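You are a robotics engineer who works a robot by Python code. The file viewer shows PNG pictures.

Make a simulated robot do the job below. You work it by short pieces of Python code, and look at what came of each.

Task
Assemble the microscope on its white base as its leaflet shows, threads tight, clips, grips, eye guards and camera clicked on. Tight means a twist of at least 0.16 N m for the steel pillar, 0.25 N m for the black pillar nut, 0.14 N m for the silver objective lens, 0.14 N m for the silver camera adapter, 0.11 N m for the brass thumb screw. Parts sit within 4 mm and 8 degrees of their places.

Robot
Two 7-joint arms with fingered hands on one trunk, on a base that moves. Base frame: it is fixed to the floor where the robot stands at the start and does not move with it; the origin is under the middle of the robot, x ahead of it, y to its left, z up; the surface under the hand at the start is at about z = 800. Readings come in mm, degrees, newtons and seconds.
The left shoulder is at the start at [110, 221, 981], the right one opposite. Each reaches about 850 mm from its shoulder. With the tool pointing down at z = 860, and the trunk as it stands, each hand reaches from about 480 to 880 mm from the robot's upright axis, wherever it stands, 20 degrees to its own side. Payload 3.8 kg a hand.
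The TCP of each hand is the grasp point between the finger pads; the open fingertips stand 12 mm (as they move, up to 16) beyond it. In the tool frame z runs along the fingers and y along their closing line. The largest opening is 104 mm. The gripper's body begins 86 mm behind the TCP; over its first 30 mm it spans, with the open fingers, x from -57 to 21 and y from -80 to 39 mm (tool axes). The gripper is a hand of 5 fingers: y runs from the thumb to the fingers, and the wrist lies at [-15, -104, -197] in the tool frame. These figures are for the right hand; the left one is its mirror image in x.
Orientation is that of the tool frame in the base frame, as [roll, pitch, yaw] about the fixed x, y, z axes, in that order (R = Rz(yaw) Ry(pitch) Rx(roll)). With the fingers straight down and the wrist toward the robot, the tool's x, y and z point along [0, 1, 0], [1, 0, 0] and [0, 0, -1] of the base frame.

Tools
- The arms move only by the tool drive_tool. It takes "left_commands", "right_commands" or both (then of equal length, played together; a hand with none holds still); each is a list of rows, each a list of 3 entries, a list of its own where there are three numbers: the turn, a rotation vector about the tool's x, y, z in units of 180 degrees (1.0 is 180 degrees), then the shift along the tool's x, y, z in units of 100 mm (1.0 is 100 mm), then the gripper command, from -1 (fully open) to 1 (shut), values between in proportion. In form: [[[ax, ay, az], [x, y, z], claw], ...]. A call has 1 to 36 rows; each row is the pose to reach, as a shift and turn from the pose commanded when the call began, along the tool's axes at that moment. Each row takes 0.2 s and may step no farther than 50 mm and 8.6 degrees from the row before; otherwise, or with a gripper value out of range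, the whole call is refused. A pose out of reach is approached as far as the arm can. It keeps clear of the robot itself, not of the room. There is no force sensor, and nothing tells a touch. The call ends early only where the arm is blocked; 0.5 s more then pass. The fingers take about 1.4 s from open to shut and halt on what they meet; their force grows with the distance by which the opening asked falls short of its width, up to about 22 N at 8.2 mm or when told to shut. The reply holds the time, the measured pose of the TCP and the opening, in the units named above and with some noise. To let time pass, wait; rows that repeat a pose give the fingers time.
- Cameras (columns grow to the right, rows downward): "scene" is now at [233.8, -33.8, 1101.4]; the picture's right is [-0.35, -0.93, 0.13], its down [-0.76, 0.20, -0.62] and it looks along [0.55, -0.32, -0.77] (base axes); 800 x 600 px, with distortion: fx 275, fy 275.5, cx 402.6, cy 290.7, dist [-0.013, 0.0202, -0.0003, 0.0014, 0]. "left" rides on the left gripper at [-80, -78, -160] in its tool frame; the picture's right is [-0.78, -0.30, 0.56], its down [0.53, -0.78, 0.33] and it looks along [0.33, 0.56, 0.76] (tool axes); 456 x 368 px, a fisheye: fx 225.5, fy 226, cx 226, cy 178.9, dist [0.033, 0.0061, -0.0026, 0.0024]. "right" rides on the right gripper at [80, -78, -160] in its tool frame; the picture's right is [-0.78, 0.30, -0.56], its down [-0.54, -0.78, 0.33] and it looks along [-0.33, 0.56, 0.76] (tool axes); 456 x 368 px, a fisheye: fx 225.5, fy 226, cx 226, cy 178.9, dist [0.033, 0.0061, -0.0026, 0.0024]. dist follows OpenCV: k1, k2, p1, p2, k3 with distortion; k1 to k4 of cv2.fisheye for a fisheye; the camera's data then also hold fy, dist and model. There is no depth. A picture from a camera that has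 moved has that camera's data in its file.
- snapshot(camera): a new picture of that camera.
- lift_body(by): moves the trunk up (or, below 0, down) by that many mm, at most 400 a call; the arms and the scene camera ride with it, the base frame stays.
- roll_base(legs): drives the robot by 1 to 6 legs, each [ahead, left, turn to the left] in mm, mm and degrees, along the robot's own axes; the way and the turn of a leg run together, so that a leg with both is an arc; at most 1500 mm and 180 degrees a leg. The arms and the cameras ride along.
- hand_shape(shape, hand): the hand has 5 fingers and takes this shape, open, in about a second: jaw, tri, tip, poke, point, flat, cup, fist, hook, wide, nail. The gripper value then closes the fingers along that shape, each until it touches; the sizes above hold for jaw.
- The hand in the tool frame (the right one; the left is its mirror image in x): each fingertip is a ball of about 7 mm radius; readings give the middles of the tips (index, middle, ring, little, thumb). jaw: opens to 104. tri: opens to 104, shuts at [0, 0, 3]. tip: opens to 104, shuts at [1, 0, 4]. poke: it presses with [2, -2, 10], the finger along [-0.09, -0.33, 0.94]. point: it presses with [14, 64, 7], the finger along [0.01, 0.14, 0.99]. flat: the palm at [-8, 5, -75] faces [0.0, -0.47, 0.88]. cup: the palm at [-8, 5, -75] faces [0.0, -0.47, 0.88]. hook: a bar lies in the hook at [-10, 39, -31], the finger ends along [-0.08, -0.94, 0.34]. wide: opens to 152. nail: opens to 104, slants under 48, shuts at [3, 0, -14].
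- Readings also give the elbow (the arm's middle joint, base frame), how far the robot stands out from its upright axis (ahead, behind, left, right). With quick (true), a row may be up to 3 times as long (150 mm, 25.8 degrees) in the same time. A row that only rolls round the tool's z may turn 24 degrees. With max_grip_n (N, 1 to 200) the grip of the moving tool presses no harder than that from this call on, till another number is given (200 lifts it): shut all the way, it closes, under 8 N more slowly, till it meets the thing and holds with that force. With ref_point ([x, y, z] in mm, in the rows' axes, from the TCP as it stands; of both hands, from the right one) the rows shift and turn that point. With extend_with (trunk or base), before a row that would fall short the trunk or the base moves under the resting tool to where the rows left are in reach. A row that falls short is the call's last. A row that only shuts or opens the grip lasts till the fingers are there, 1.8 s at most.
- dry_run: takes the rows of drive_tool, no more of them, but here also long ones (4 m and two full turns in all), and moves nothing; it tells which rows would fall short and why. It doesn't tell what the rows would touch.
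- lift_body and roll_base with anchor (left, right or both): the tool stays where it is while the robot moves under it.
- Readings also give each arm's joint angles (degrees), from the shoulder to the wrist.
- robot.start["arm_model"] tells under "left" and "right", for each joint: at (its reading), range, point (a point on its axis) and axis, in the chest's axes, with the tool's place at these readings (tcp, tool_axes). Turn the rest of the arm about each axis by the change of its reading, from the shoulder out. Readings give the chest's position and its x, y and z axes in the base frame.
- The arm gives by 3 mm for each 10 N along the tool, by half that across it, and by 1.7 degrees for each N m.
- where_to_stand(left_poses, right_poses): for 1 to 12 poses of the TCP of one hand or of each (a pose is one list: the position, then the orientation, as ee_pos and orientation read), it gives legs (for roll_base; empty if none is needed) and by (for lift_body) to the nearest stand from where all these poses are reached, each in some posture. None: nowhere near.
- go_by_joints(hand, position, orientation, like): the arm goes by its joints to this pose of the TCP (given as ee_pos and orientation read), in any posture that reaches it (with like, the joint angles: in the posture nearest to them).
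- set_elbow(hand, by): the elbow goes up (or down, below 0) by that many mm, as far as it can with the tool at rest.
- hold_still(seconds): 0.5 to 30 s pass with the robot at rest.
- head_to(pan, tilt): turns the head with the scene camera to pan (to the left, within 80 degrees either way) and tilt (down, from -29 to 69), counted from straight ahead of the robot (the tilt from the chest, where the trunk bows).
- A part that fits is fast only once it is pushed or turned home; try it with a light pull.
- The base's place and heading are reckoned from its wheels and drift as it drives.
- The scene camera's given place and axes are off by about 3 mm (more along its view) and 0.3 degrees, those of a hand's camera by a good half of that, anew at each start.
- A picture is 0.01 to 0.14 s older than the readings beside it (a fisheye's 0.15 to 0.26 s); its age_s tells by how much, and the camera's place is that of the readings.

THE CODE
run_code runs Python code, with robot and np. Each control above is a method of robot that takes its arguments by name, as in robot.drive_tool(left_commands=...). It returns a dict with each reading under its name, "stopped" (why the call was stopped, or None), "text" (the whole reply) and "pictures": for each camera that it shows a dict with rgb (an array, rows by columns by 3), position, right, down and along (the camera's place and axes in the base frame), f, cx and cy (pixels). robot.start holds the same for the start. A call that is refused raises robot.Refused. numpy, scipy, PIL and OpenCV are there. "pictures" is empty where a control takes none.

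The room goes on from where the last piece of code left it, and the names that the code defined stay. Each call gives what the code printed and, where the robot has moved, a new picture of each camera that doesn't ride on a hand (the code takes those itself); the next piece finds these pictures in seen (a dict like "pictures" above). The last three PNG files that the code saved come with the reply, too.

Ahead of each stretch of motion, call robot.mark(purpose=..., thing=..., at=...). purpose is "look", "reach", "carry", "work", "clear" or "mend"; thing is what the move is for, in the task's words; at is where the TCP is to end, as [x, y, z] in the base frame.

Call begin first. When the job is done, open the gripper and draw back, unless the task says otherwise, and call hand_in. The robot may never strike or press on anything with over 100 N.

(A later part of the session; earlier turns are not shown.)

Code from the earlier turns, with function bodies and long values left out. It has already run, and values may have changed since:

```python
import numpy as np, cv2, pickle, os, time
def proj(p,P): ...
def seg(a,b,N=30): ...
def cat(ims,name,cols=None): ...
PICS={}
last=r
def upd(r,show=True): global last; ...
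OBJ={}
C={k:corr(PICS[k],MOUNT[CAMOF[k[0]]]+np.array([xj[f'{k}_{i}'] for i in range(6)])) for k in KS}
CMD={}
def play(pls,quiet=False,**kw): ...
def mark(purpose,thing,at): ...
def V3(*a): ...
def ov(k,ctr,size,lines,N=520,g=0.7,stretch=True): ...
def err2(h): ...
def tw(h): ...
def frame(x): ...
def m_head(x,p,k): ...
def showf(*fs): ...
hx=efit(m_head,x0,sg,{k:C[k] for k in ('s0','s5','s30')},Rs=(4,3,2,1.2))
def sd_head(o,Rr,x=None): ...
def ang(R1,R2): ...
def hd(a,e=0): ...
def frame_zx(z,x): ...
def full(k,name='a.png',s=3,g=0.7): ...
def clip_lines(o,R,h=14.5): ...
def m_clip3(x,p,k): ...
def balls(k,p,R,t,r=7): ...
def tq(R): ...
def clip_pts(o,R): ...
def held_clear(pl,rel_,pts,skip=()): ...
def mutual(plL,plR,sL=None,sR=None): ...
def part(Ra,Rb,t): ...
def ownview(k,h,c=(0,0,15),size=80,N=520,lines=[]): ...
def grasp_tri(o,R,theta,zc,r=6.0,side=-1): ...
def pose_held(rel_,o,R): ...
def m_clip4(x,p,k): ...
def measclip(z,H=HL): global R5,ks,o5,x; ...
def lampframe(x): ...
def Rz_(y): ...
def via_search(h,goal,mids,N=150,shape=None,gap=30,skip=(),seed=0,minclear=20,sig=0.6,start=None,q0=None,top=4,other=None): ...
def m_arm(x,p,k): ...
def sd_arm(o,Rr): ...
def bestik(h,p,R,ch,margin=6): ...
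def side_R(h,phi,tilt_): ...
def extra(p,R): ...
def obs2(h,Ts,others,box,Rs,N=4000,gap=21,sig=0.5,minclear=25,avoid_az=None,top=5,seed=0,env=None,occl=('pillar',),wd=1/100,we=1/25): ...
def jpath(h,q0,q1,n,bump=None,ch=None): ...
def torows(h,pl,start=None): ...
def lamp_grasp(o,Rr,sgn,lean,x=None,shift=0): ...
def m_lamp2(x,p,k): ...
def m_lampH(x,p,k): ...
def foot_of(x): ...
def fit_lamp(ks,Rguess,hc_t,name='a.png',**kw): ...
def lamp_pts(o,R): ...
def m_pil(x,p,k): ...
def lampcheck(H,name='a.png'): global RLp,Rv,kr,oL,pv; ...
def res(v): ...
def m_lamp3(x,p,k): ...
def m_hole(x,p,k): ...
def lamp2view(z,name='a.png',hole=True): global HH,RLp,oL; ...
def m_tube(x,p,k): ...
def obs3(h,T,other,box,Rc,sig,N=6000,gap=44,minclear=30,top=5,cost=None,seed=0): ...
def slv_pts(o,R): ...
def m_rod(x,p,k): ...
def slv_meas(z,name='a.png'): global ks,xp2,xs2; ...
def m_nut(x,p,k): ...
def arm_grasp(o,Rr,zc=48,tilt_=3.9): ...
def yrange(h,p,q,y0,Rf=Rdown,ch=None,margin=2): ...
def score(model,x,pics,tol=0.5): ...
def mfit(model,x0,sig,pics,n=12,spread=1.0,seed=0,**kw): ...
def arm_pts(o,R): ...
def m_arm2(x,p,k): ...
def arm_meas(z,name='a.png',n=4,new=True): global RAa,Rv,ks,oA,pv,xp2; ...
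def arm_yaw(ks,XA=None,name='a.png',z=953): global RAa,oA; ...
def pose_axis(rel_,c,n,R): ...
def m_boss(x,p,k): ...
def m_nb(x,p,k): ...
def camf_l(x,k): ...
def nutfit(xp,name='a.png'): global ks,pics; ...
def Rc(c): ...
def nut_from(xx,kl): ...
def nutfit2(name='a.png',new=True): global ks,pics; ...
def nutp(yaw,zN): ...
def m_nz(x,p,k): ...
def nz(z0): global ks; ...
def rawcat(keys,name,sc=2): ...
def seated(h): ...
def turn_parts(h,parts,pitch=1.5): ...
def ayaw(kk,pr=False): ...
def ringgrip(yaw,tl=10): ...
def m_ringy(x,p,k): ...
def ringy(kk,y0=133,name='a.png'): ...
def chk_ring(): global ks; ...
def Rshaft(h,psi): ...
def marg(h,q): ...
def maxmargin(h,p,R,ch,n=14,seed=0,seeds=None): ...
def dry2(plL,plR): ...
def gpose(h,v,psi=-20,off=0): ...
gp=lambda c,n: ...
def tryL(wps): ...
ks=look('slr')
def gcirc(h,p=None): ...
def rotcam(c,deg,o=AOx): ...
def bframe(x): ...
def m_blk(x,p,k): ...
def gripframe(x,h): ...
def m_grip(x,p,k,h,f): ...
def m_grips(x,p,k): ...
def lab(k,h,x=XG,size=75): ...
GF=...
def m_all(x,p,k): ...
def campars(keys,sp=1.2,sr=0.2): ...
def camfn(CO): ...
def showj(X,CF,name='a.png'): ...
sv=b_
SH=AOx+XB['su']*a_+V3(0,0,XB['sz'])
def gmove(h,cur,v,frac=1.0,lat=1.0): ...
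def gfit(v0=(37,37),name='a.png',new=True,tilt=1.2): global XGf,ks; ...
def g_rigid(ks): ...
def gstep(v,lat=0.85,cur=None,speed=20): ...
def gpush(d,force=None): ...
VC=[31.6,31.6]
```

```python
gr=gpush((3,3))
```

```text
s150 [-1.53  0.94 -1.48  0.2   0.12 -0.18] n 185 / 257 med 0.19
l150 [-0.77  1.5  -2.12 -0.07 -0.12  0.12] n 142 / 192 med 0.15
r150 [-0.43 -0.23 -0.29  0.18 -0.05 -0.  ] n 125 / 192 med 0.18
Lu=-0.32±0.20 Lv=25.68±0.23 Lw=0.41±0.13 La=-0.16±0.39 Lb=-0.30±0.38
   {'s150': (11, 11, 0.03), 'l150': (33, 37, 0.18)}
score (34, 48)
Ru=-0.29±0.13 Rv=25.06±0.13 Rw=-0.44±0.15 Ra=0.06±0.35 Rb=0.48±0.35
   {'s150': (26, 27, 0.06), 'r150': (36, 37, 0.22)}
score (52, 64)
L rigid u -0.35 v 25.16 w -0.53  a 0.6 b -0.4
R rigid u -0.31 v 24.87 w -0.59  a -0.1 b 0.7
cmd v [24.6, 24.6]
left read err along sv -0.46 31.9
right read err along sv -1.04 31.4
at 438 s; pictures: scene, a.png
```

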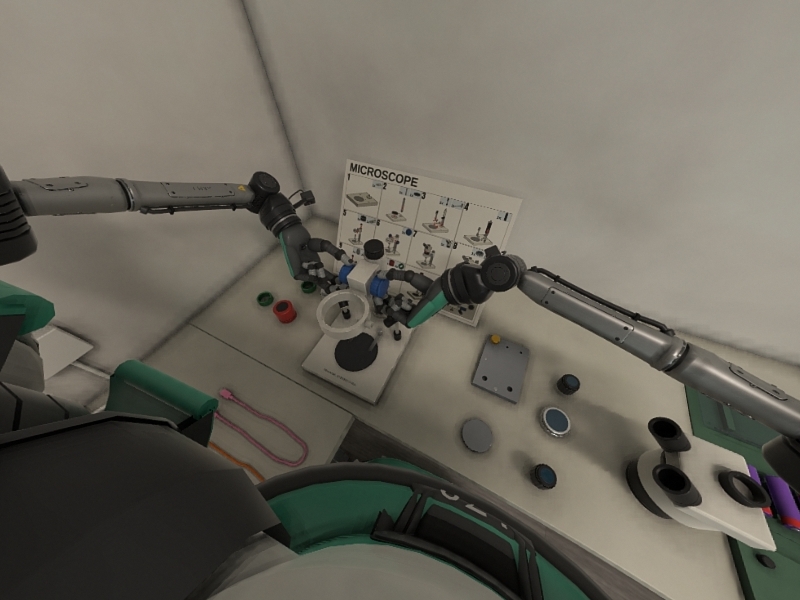

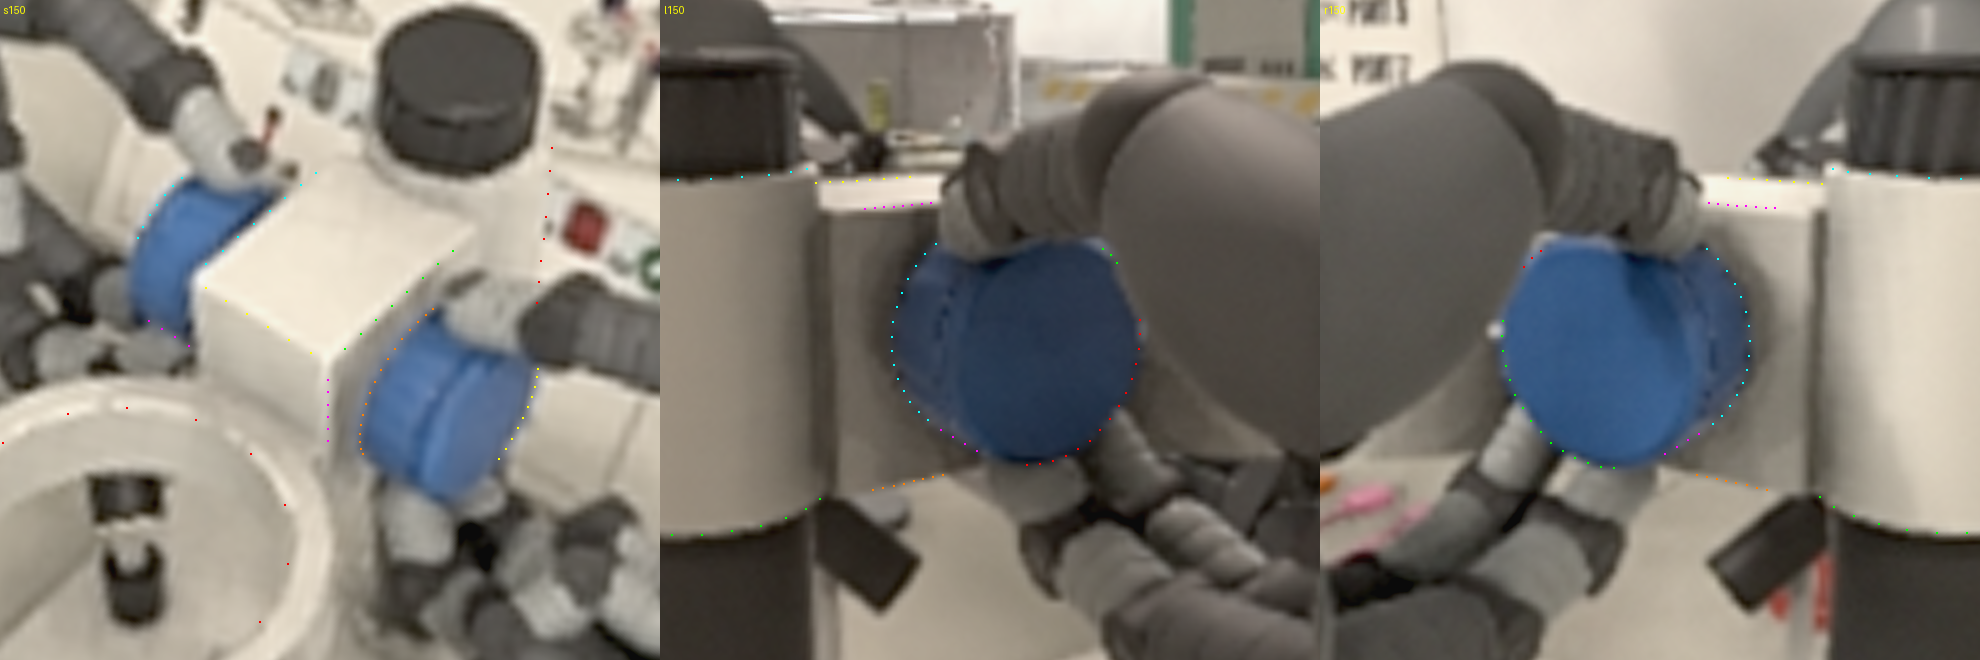

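```python
gr=gpush((3.1,3.0))
```

```text
s151 [-1.32  0.87 -1.66  0.18  0.12 -0.13] n 180 / 257 med 0.2
l151 [ 0.11  1.88 -1.96 -0.02 -0.1   0.16] n 138 / 192 med 0.18
r151 [-0.45  0.06 -0.28  0.1  -0.02  0.1 ] n 125 / 192 med 0.2
Lu=-0.37±0.21 Lv=24.93±0.23 Lw=0.17±0.13 La=-0.09±0.39 Lb=-0.35±0.38
   {'s151': (10, 11, 0.05), 'l151': (33, 37, 0.23)}
score (32, 48)
Ru=-0.21±0.13 Rv=22.92±0.13 Rw=-0.14±0.14 Ra=-0.06±0.35 Rb=0.44±0.35
   {'s151': (27, 27, 0.07), 'r151': (36, 37, 0.18)}
score (52, 64)
L rigid u -0.35 v 24.12 w -0.58  a 0.6 b -0.5
R rigid u 0.00 v 22.50 w -0.39  a -0.0 b 0.8
cmd v [21.5, 21.6]
left read err along sv 1.78 31.4
right read err along sv -1.31 30.8
at 439 s; pictures: scene, a.png
```

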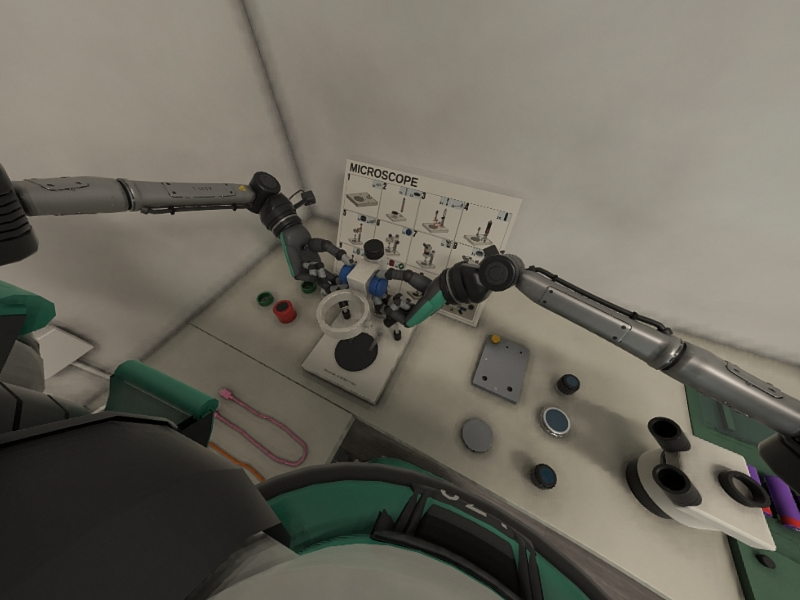

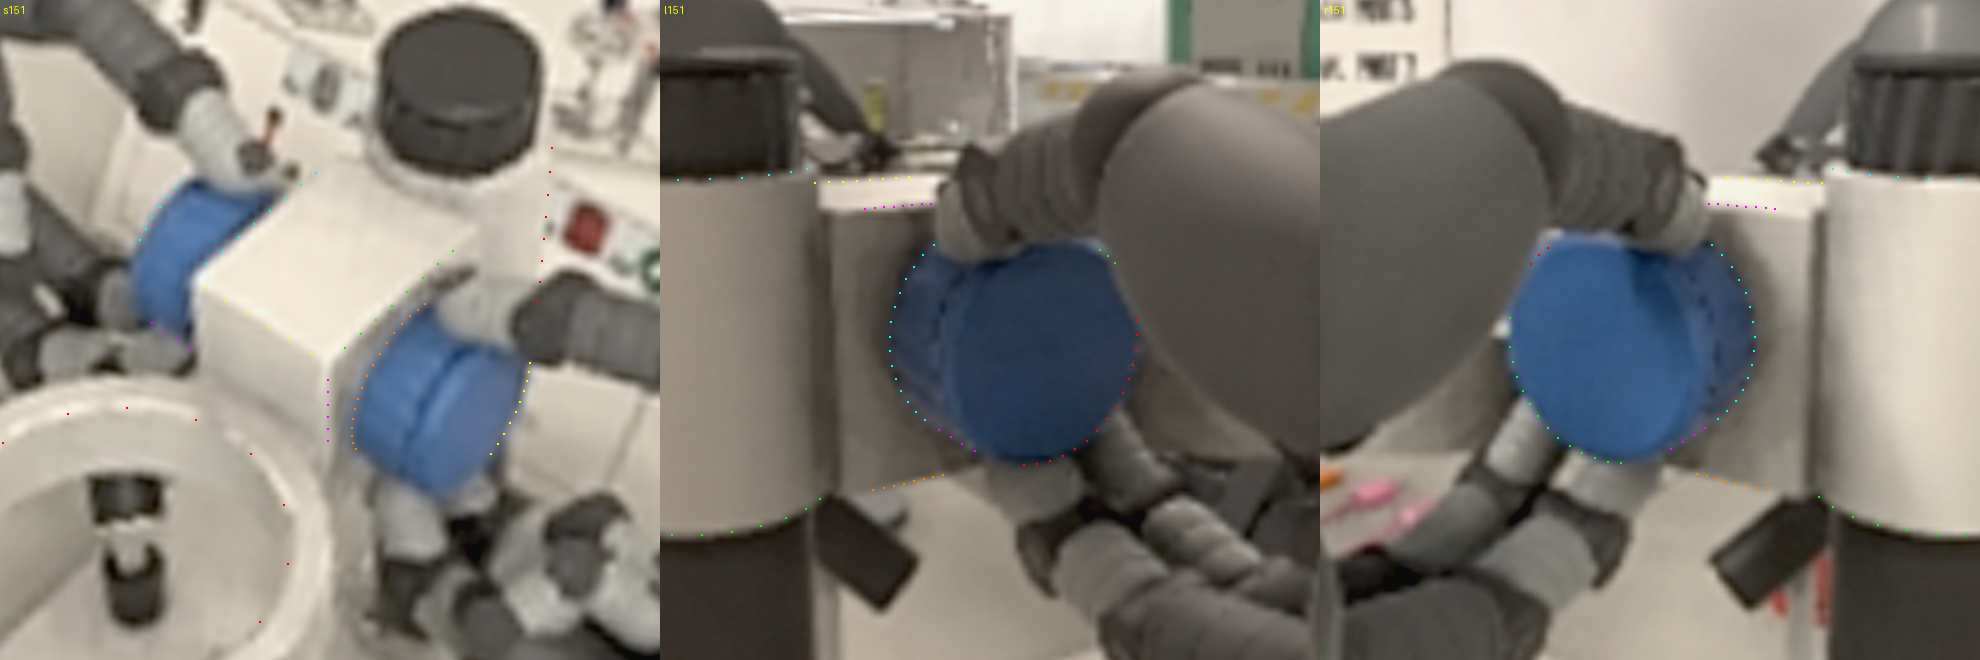

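```python
gr=gpush((2.0,3.4))
```

```text
s152 [-1.25  1.31 -1.75  0.22  0.12 -0.14] n 174 / 257 med 0.16
l152 [-0.76  1.49 -2.22 -0.06 -0.02  0.18] n 136 / 192 med 0.2
r152 [-0.95 -0.66 -0.56 -0.01 -0.02  0.03] n 129 / 192 med 0.16
Lu=-0.03±0.23 Lv=23.99±0.23 Lw=0.15±0.14 La=-0.19±0.39 Lb=-0.41±0.38
   {'s152': (11, 11, 0.09), 'l152': (33, 37, 0.19)}
score (31, 48)
Ru=-0.29±0.13 Rv=22.94±0.14 Rw=-0.28±0.14 Ra=0.29±0.35 Rb=0.43±0.35
   {'s152': (27, 27, 0.13), 'r152': (36, 37, 0.19)}
score (51, 64)
L rigid u 0.04 v 23.08 w -0.66  a 0.6 b -0.5
R rigid u -0.00 v 22.21 w -0.48  a 0.1 b 0.4
cmd v [19.5, 18.200000000000003]
left read err along sv 2.52 31.8
right read err along sv -4.41 31.0
at 440 s; pictures: scene, a.png
```

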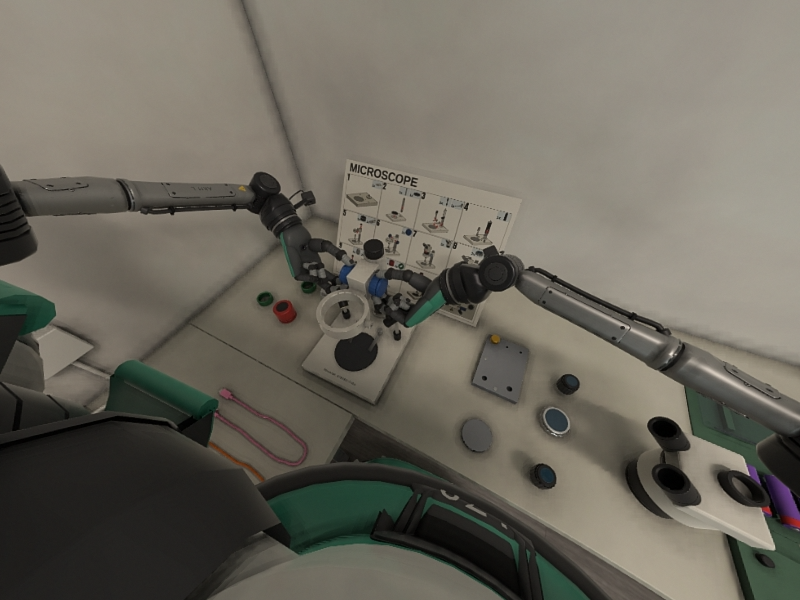

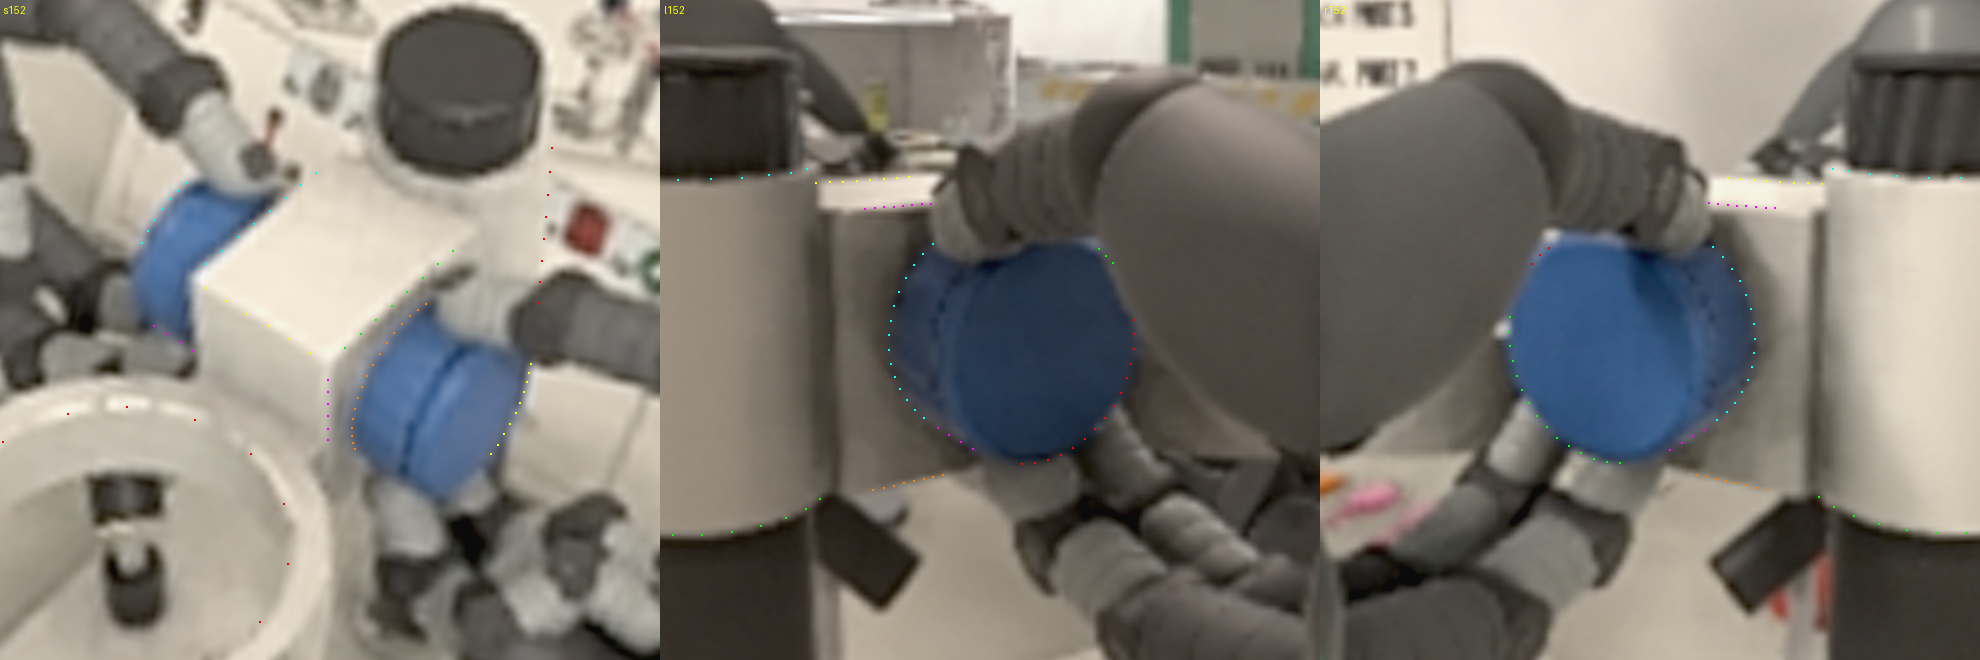

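```python
gr=gpush((2.0,1.8))
```

```text
s153 [-1.81  0.8  -2.27  0.14  0.16 -0.06] n 189 / 257 med 0.15
l153 [-2.14  0.45  0.2  -0.22  0.25 -0.05] n 132 / 192 med 0.17
r153 [-0.98 -0.62 -0.59 -0.    0.02  0.01] n 132 / 192 med 0.18
Lu=-0.01±0.22 Lv=24.08±0.24 Lw=-0.08±0.14 La=-0.21±0.39 Lb=-0.42±0.38
   {'s153': (10, 11, 0.08), 'l153': (30, 37, 0.21)}
score (30, 48)
Ru=-0.15±0.14 Rv=23.05±0.14 Rw=-0.20±0.14 Ra=0.18±0.35 Rb=0.31±0.35
   {'s153': (27, 27, 0.13), 'r153': (36, 37, 0.17)}
score (50, 64)
L rigid u 0.02 v 22.79 w -0.73  a 0.6 b -0.4
R rigid u -0.07 v 21.85 w -0.61  a 0.0 b 0.4
cmd v [17.5, 16.400000000000002]
left read err along sv 4.99 31.7
right read err along sv -5.60 31.0
at 441 s; pictures: scene, a.png
```

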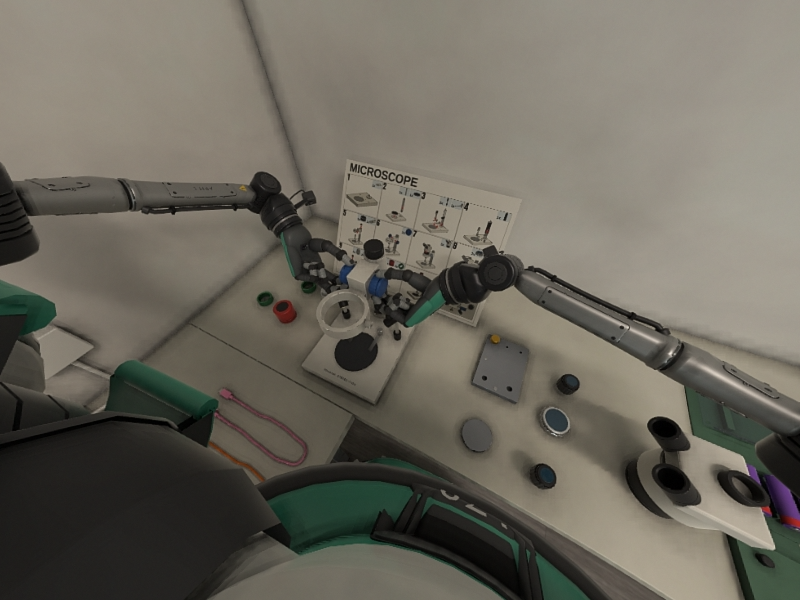

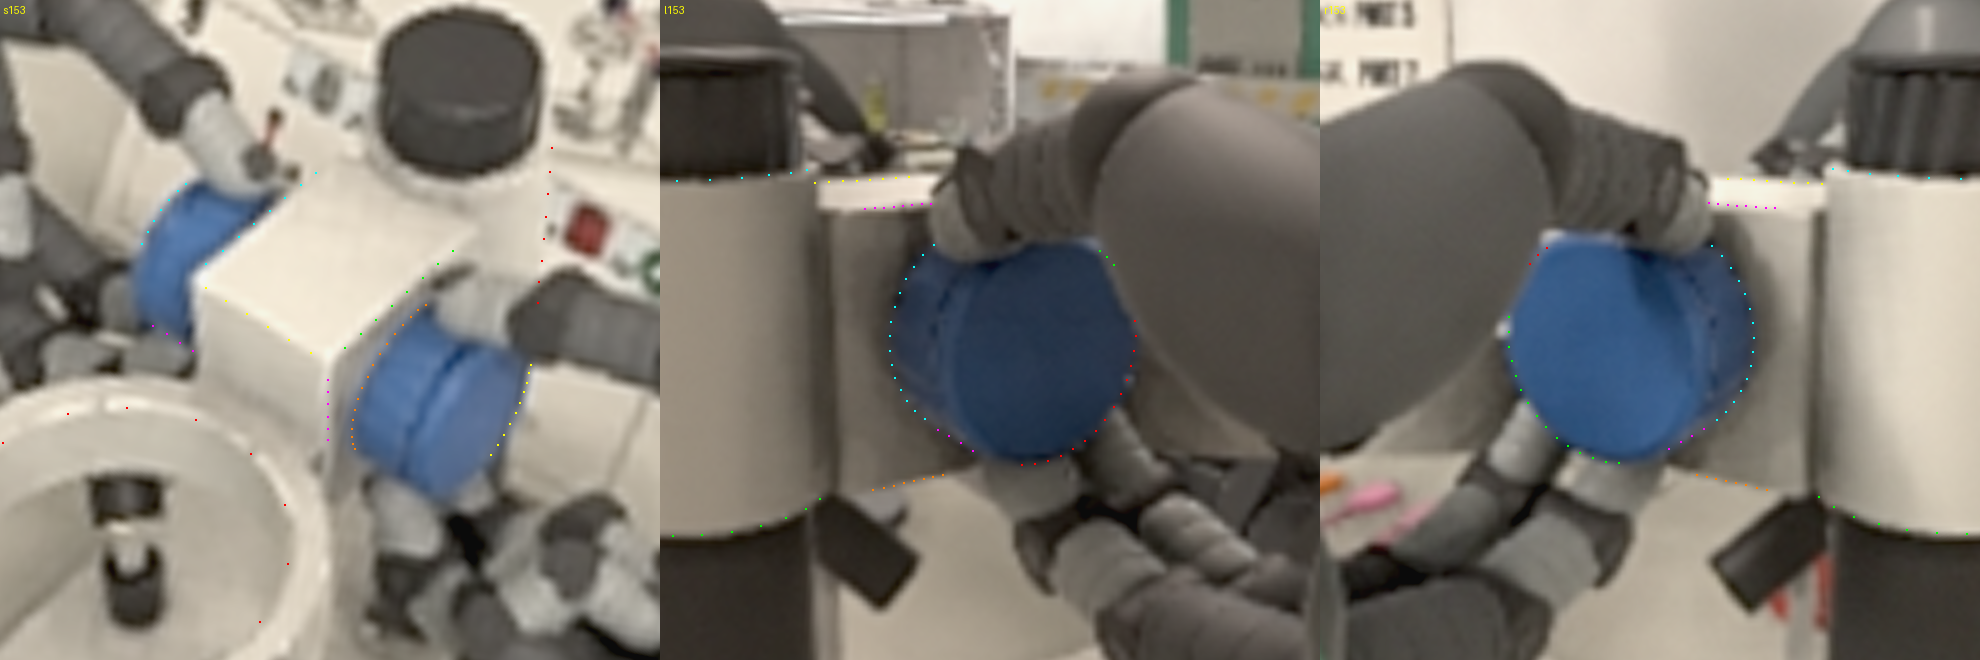

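```python
gr=gpush((-7.4,-6.4))
```

```text
s154 [-1.4   0.52 -1.23  0.1   0.12 -0.04] n 196 / 257 med 0.14
l154 [ 0.23  0.86 -1.56 -0.15 -0.19  0.09] n 140 / 192 med 0.15
r154 [-0.87 -0.69 -0.53  0.   -0.03  0.04] n 130 / 192 med 0.18
Lu=0.02±0.21 Lv=23.81±0.23 Lw=0.07±0.14 La=-0.22±0.39 Lb=-0.30±0.38
   {'s154': (10, 11, 0.06), 'l154': (33, 37, 0.18)}
score (35, 48)
Ru=-0.15±0.13 Rv=23.00±0.14 Rw=-0.22±0.14 Ra=0.38±0.35 Rb=0.54±0.35
   {'s154': (27, 27, 0.13), 'r154': (34, 37, 0.21)}
score (52, 64)
L rigid u -0.12 v 23.52 w -0.58  a 0.1 b -0.5
R rigid u 0.01 v 22.77 w -0.17  a 0.0 b 0.4
cmd v [24.9, 22.800000000000004]
left read err along sv -1.63 31.7
right read err along sv -0.03 30.8
at 442 s; pictures: scene, a.png
```

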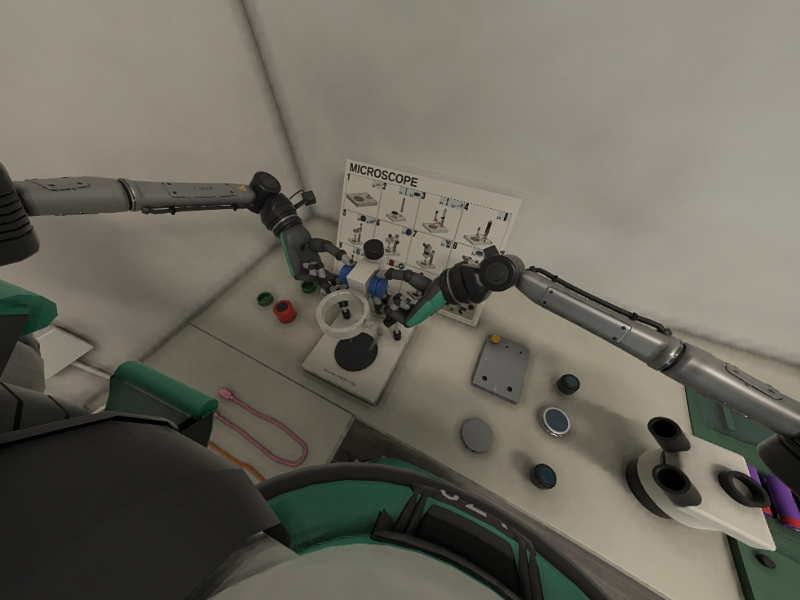

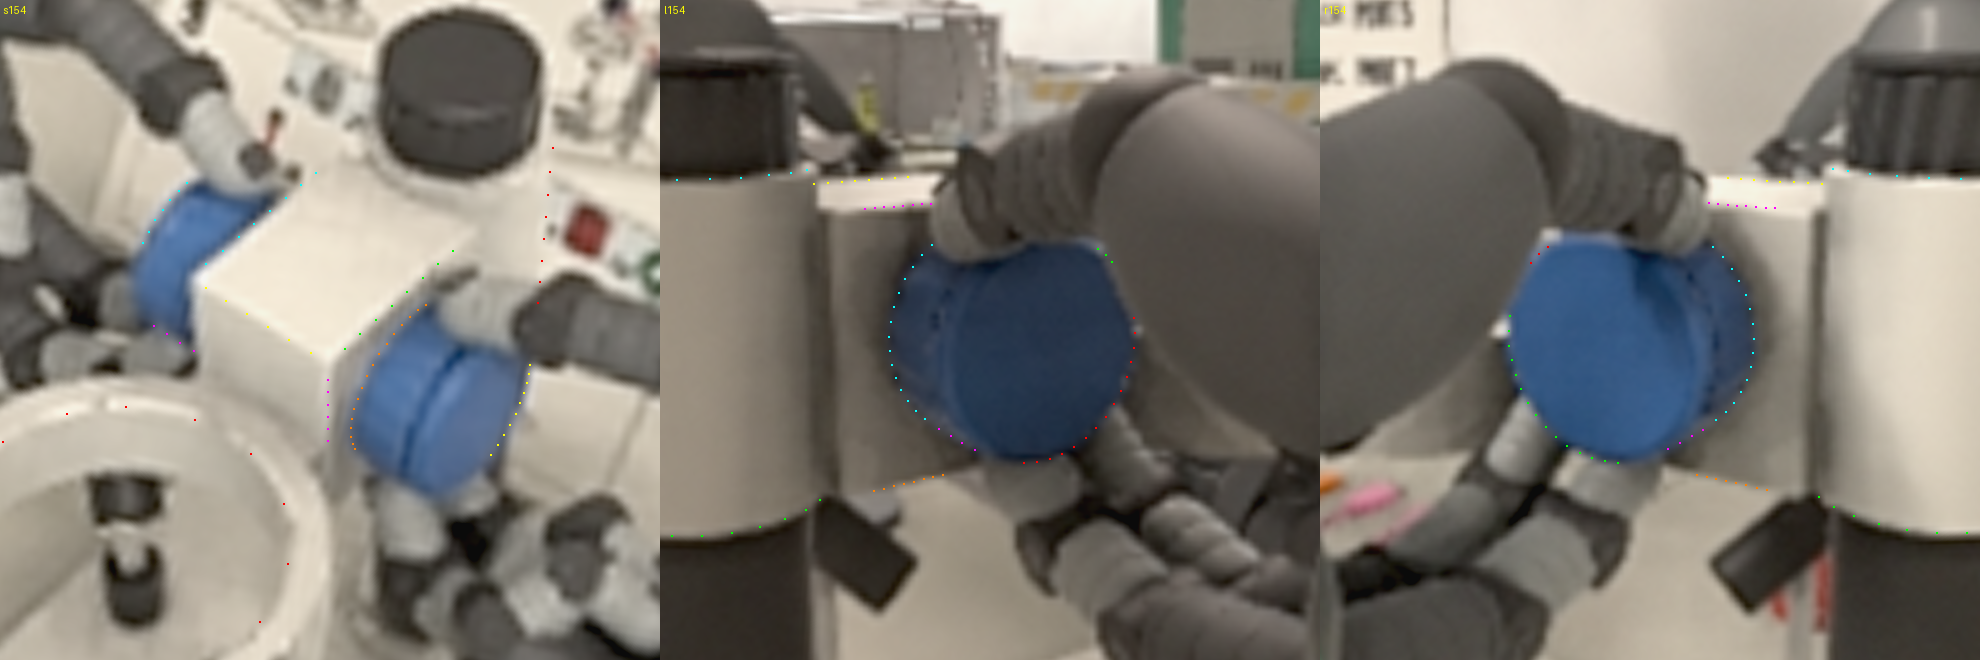

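```python
gr=gpush((-0.6,-1.2))
```

```text
s155 [-1.17  1.26 -1.66  0.2   0.11 -0.1 ] n 194 / 257 med 0.15
l155 [ 0.03  0.83 -1.53 -0.15 -0.15  0.1 ] n 137 / 192 med 0.18
r155 [-0.62 -0.38  0.49  0.02 -0.04 -0.01] n 127 / 192 med 0.16
Lu=-0.45±0.22 Lv=23.99±0.25 Lw=0.25±0.15 La=0.00±0.39 Lb=-0.17±0.38
   {'s155': (11, 11, 0.15), 'l155': (31, 37, 0.24)}
score (34, 48)
Ru=-0.24±0.13 Rv=22.93±0.13 Rw=-0.34±0.13 Ra=-0.09±0.35 Rb=0.37±0.35
   {'s155': (27, 27, 0.14), 'r155': (34, 37, 0.17)}
score (53, 64)
L rigid u -0.01 v 23.60 w -0.59  a 0.1 b -0.6
R rigid u -0.14 v 22.93 w -0.00  a -0.1 b 0.4
cmd v [25.5, 24.000000000000004]
left read err along sv -2.09 31.7
right read err along sv 0.94 30.5
at 443 s; pictures: scene, a.png
```

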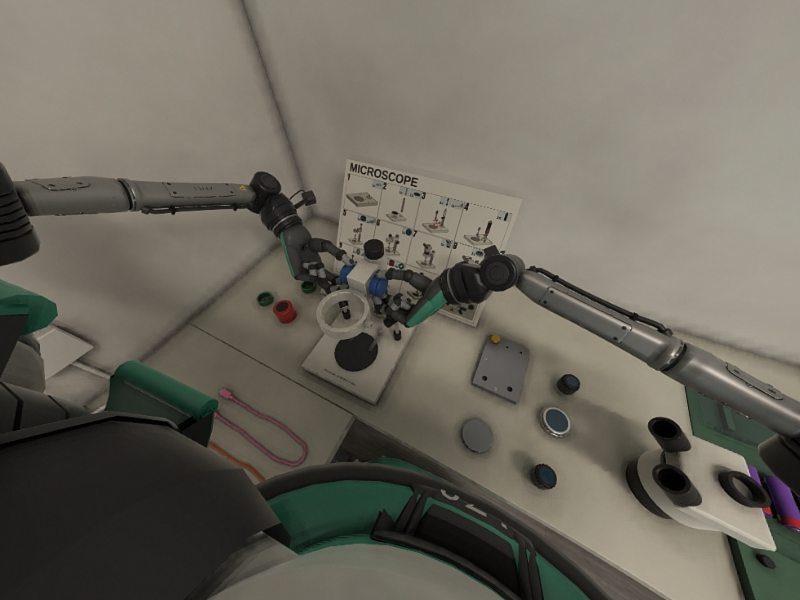

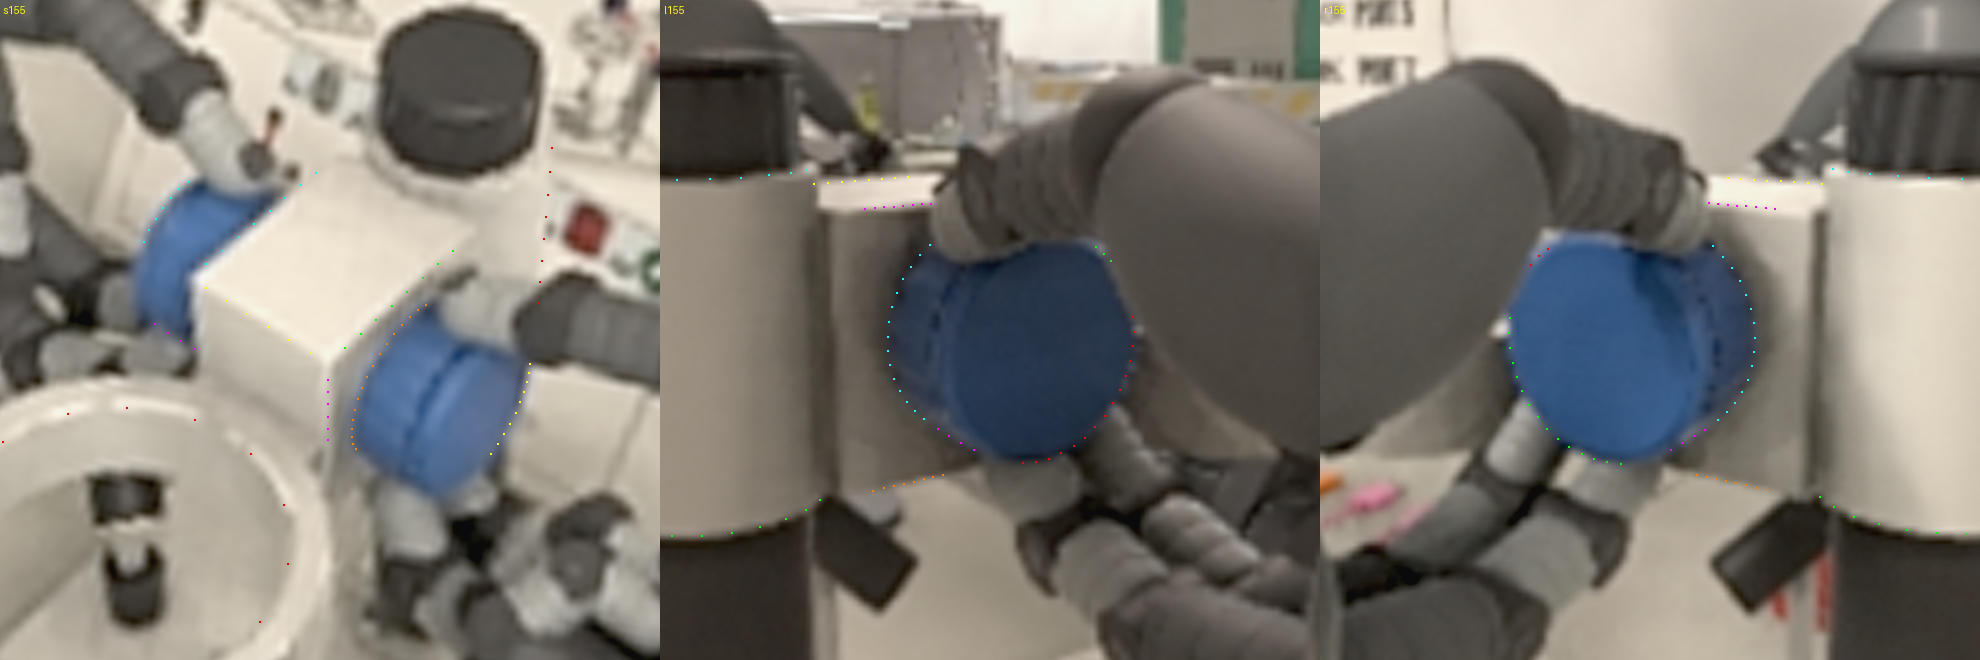

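```python
showf(m_head); showf(sd_head); print(hx); print(OBJ['head'][1])
k=ks[0]
HC=V3(245.1,-282.05,880)
a=ov(k,HC,260,[e[0] for e in m_head(hx,C[k],k)],N=800)
b=ov(k,HC,260,[],N=800)
cat([a,b],'a.png',2)
best=[]
for kk,c in C.items():
    if kk=='tmp' or 'rgb' not in c: continue
    d=HC-c['position']; D_=np.linalg.norm(d)
    uv=proj(c,HC[None])[0]; H_,W_=c['rgb'].shape[:2]
    if d@c['along']>0 and 30<uv[0]<W_-30 and 30<uv[1]<H_-30: best.append((round(D_/c['f'],2),kk,c['position'].round().tolist()))
print(sorted(best)[:25])
```

```text
m_head (x, p, k) :: o=frame(x)#0; Rr=#1; F={return (o+(Rr@V3(u,v,w)))}; a=Rr.T#0; b=#1; n=#2; te=np.radians(x['te']); d=((a*np.cos(te))+(n*np.sin(te))); E=[]; on={return x.get((s+k),x.get((s+k[0]),x.get(s,1)))}; if_false(on('nose'))>420; E=(E+=[e_circ(p,F(0,0),x['nr'],n,arc='near',N=30),e_sil(p,F(0,0,2),F(0,0,x.get('nv',14)),x['nr'],N=4)]); @420; if_false(on('body'))>508; E=(E+=[e_circ(p,F(0,0,x['nh']),x['br'],n,arc=(-45, 45),N=24)]); @508; if_false(on('tubes'))>832; @538; s=next((1, -1)); c=F(x['tu'],(s*x['tv']),x['tz']); E=(E+=[e_sil(p,(c-(d*2)),(c-(d*20)),x['tr'],N=6)]); if_false(((p['position']-c)@d)>0)>784; if_false(on('bore'))>768; >770; @768; @770; E=([e_circ(p,c,x['tr'],d,arc='far',N=24)]+=([e_circ(p,c,x['ti'],d,N=16)]+[])); >538; @784; E=(E+=[e_circ(p,c,x['tr'],d,arc='near',N=24)]); >538; @828; E; @832; if_false(on('port'))>1040; c=F(x['pu'],0,x['pz']); if_false(on('bore'))>1028; >1030; @1028; @1030; E=([e_circ(p,c,x['pr'],n,arc='far',N=24),e_circ(p,(c-(n*x['ph'])),x['pr'],n,arc='near',N=20)]+=([e_circ(p,c,x['pi'],n,N=16)]+[])); @1040; return E 

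sd_head (o, Rr, x=None) :: if_true(x)>34; x; @34; x=hx; F={return (o+(Rr@V3(u,v,w)))}; d=(Rr@V3(0.7071,0,0.7071)); return sd_union(sd_cyl(F(0,0,0),F(0,0,40),38),sd_cyl(F(0,0,38),F(0,0,100),46),sd_box(F(-1,0,110),Rr,V3(40,51,14)),sd_cyl(F(x['tu'],x['tv'],x['tz']),(F(x['tu'],x['tv'],x['tz'])-(d*45)),17.5),sd_cyl(F(x['tu'],-x['tv'],x['tz']),(F(x['tu'],-x['tv'],x['tz'])-(d*45)),17.5),sd_cyl(F(x['pu'],0,120),F(x['pu'],0,x['pz']),17)) 

{'x': np.float64(245.12512858932018), 'y': np.float64(-282.04576500034915), 'z': 800, 'yaw': np.float64(43.087787850906174), 'nr': np.float64(38.08355945715215), 'nh': np.float64(43.581550645879815), 'br': 45, 'tu': np.float64(63.92765885355796), 'tv': np.float64(31.98561860328377), 'tz': np.float64(138.96994189785593), 'te': 45, 'tr': np.float64(16.88130155304522), 'ti': np.float64(11.902769498801877), 'pu': np.float64(-12.223834018037744), 'pz': np.float64(138.16764145864937), 'ph': np.float64(12.874048555900343), 'pr': np.float64(17.09415965125892), 'pi': np.float64(12.178245755247548), 'tx': 0, 'ty': 0, 'ports30': 0}
{'x': np.float64(245.12512858932018), 'y': np.float64(-282.04576500034915), 'z': 800, 'yaw': np.float64(43.087787850906174), 'nr': np.float64(38.08355945715215), 'nh': np.float64(43.581550645879815), 'br': 45, 'tu': np.float64(63.92765885355796), 'tv': np.float64(31.98561860328377), 'tz': np.float64(138.96994189785593), 'te': 45, 'tr': np.float64(16.88130155304522), 'ti': np.float64(11.902769498801877), 'pu': np.float64(-12.223834018037744), 'pz': np.float64(138.16764145864937), 'ph': np.float64(12.874048555900343), 'pr': np.float64(17.09415965125892), 'pi': np.float64(12.178245755247548), 'tx': 0, 'ty': 0, 'ports30': 0}
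[(np.float64(1.19), 's0', [236.0, -36.0, 1096.0]), (np.float64(1.64), 'r59', [599.0, -192.0, 936.0]), (np.float64(1.64), 'r61', [599.0, -192.0, 936.0]), (np.float64(1.65), 'r58', [599.0, -191.0, 951.0]), (np.float64(1.66), 'r62', [600.0, -191.0, 955.0]), (np.float64(1.66), 'r63', [599.0, -191.0, 955.0]), (np.float64(1.7), 'r57', [598.0, -190.0, 997.0]), (np.float64(1.84), 'r64', [613.0, -188.0, 1049.0]), (np.float64(1.9), 'r32', [633.0, -132.0, 986.0]), (np.float64(1.9), 'r33', [633.0, -132.0, 985.0]), (np.float64(1.9), 'r34', [632.0, -132.0, 987.0]), (np.float64(1.93), 'r31', [632.0, -133.0, 1016.0]), (np.float64(2.03), 's11', [295.0, 105.0, 1281.0]), (np.float64(2.03), 's20', [292.0, 104.0, 1282.0]), (np.float64(2.03), 's26', [295.0, 105.0, 1281.0]), (np.float64(2.03), 's30', [295.0, 105.0, 1279.0]), (np.float64(2.03), 's57', [294.0, 105.0, 1280.0]), (np.float64(2.03), 's58', [294.0, 105.0, 1280.0]), (np.float64(2.04), 's10', [292.0, 105.0, 1284.0]), (np.float64(2.04), 's12', [292.0, 106.0, 1283.0]), (np.float64(2.04), 's21', [294.0, 106.0, 1282.0]), (np.float64(2.04), 's22', [294.0, 106.0, 1282.0]), (np.float64(2.04), 's23', [294.0, 106.0, 1281.0]), (np.float64(2.04), 's24', [294.0, 106.0, 1281.0]), (np.float64(2.04), 's25', [294.0, 105.0, 1281.0])]
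at 443 s; pictures: a.png
```

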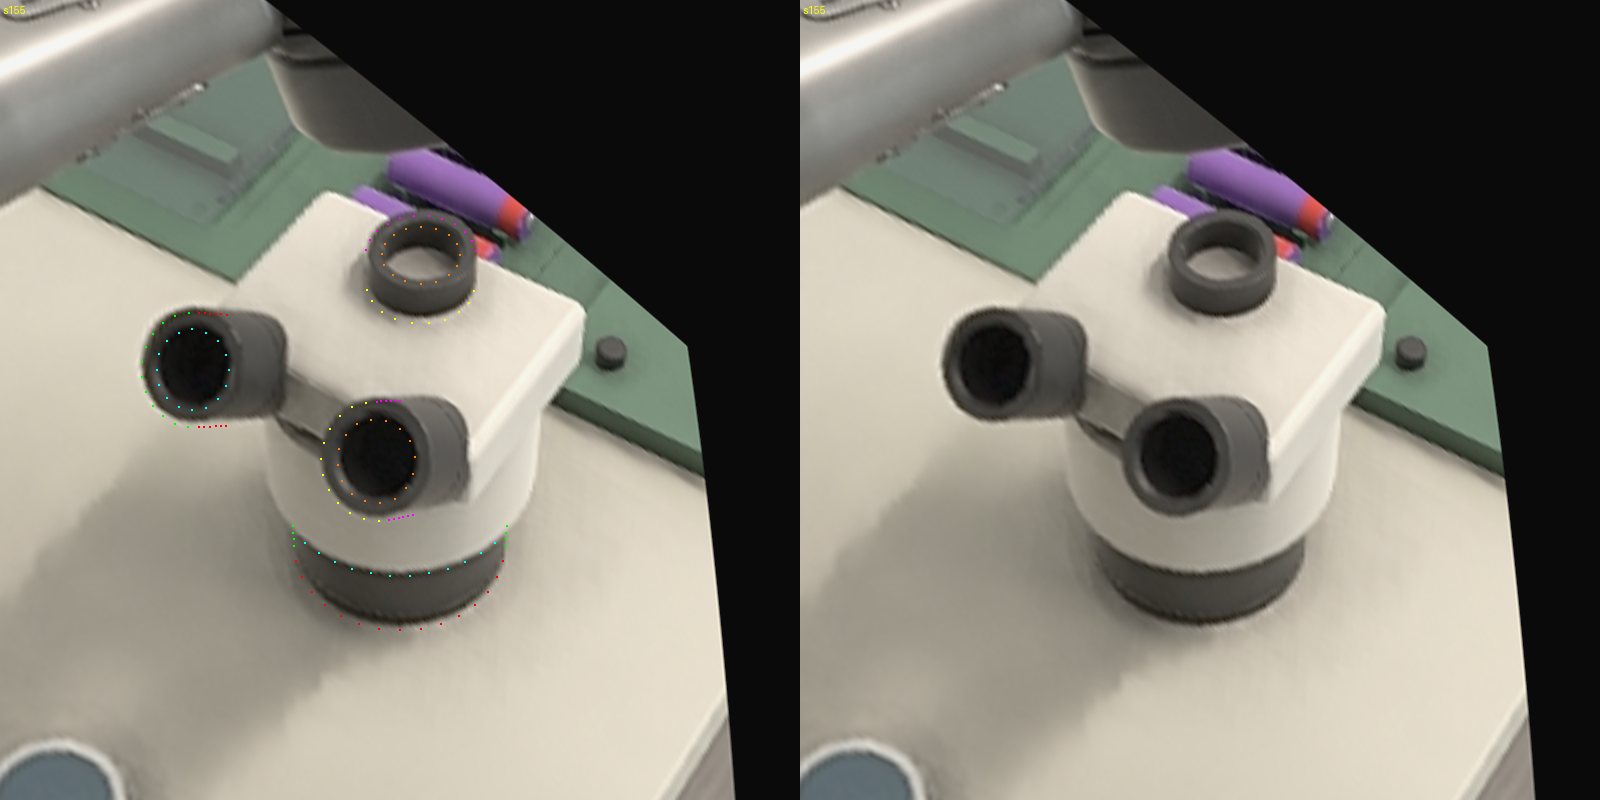

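```python
o,Rr=frame(hx); F=lambda u,v,w:o+Rr@V3(u,v,w)
def boxlines(u0,u1,v,w0,w1):
    L=[]
    for w in (w0,w1): L+= [seg(F(u0,-v,w),F(u1,-v,w),12),seg(F(u0,v,w),F(u1,v,w),12),seg(F(u0,-v,w),F(u0,v,w),12),seg(F(u1,-v,w),F(u1,v,w),12)]
    return [np.vstack(L)]
bl=boxlines(-41,39,51,96,124)
cat([ov(k,HC,230,bl,N=640) for k in ['s0','r59','r64','s20','r32','s155']],'a.png',3)
```

```text
at 443 s; pictures: a.png
```

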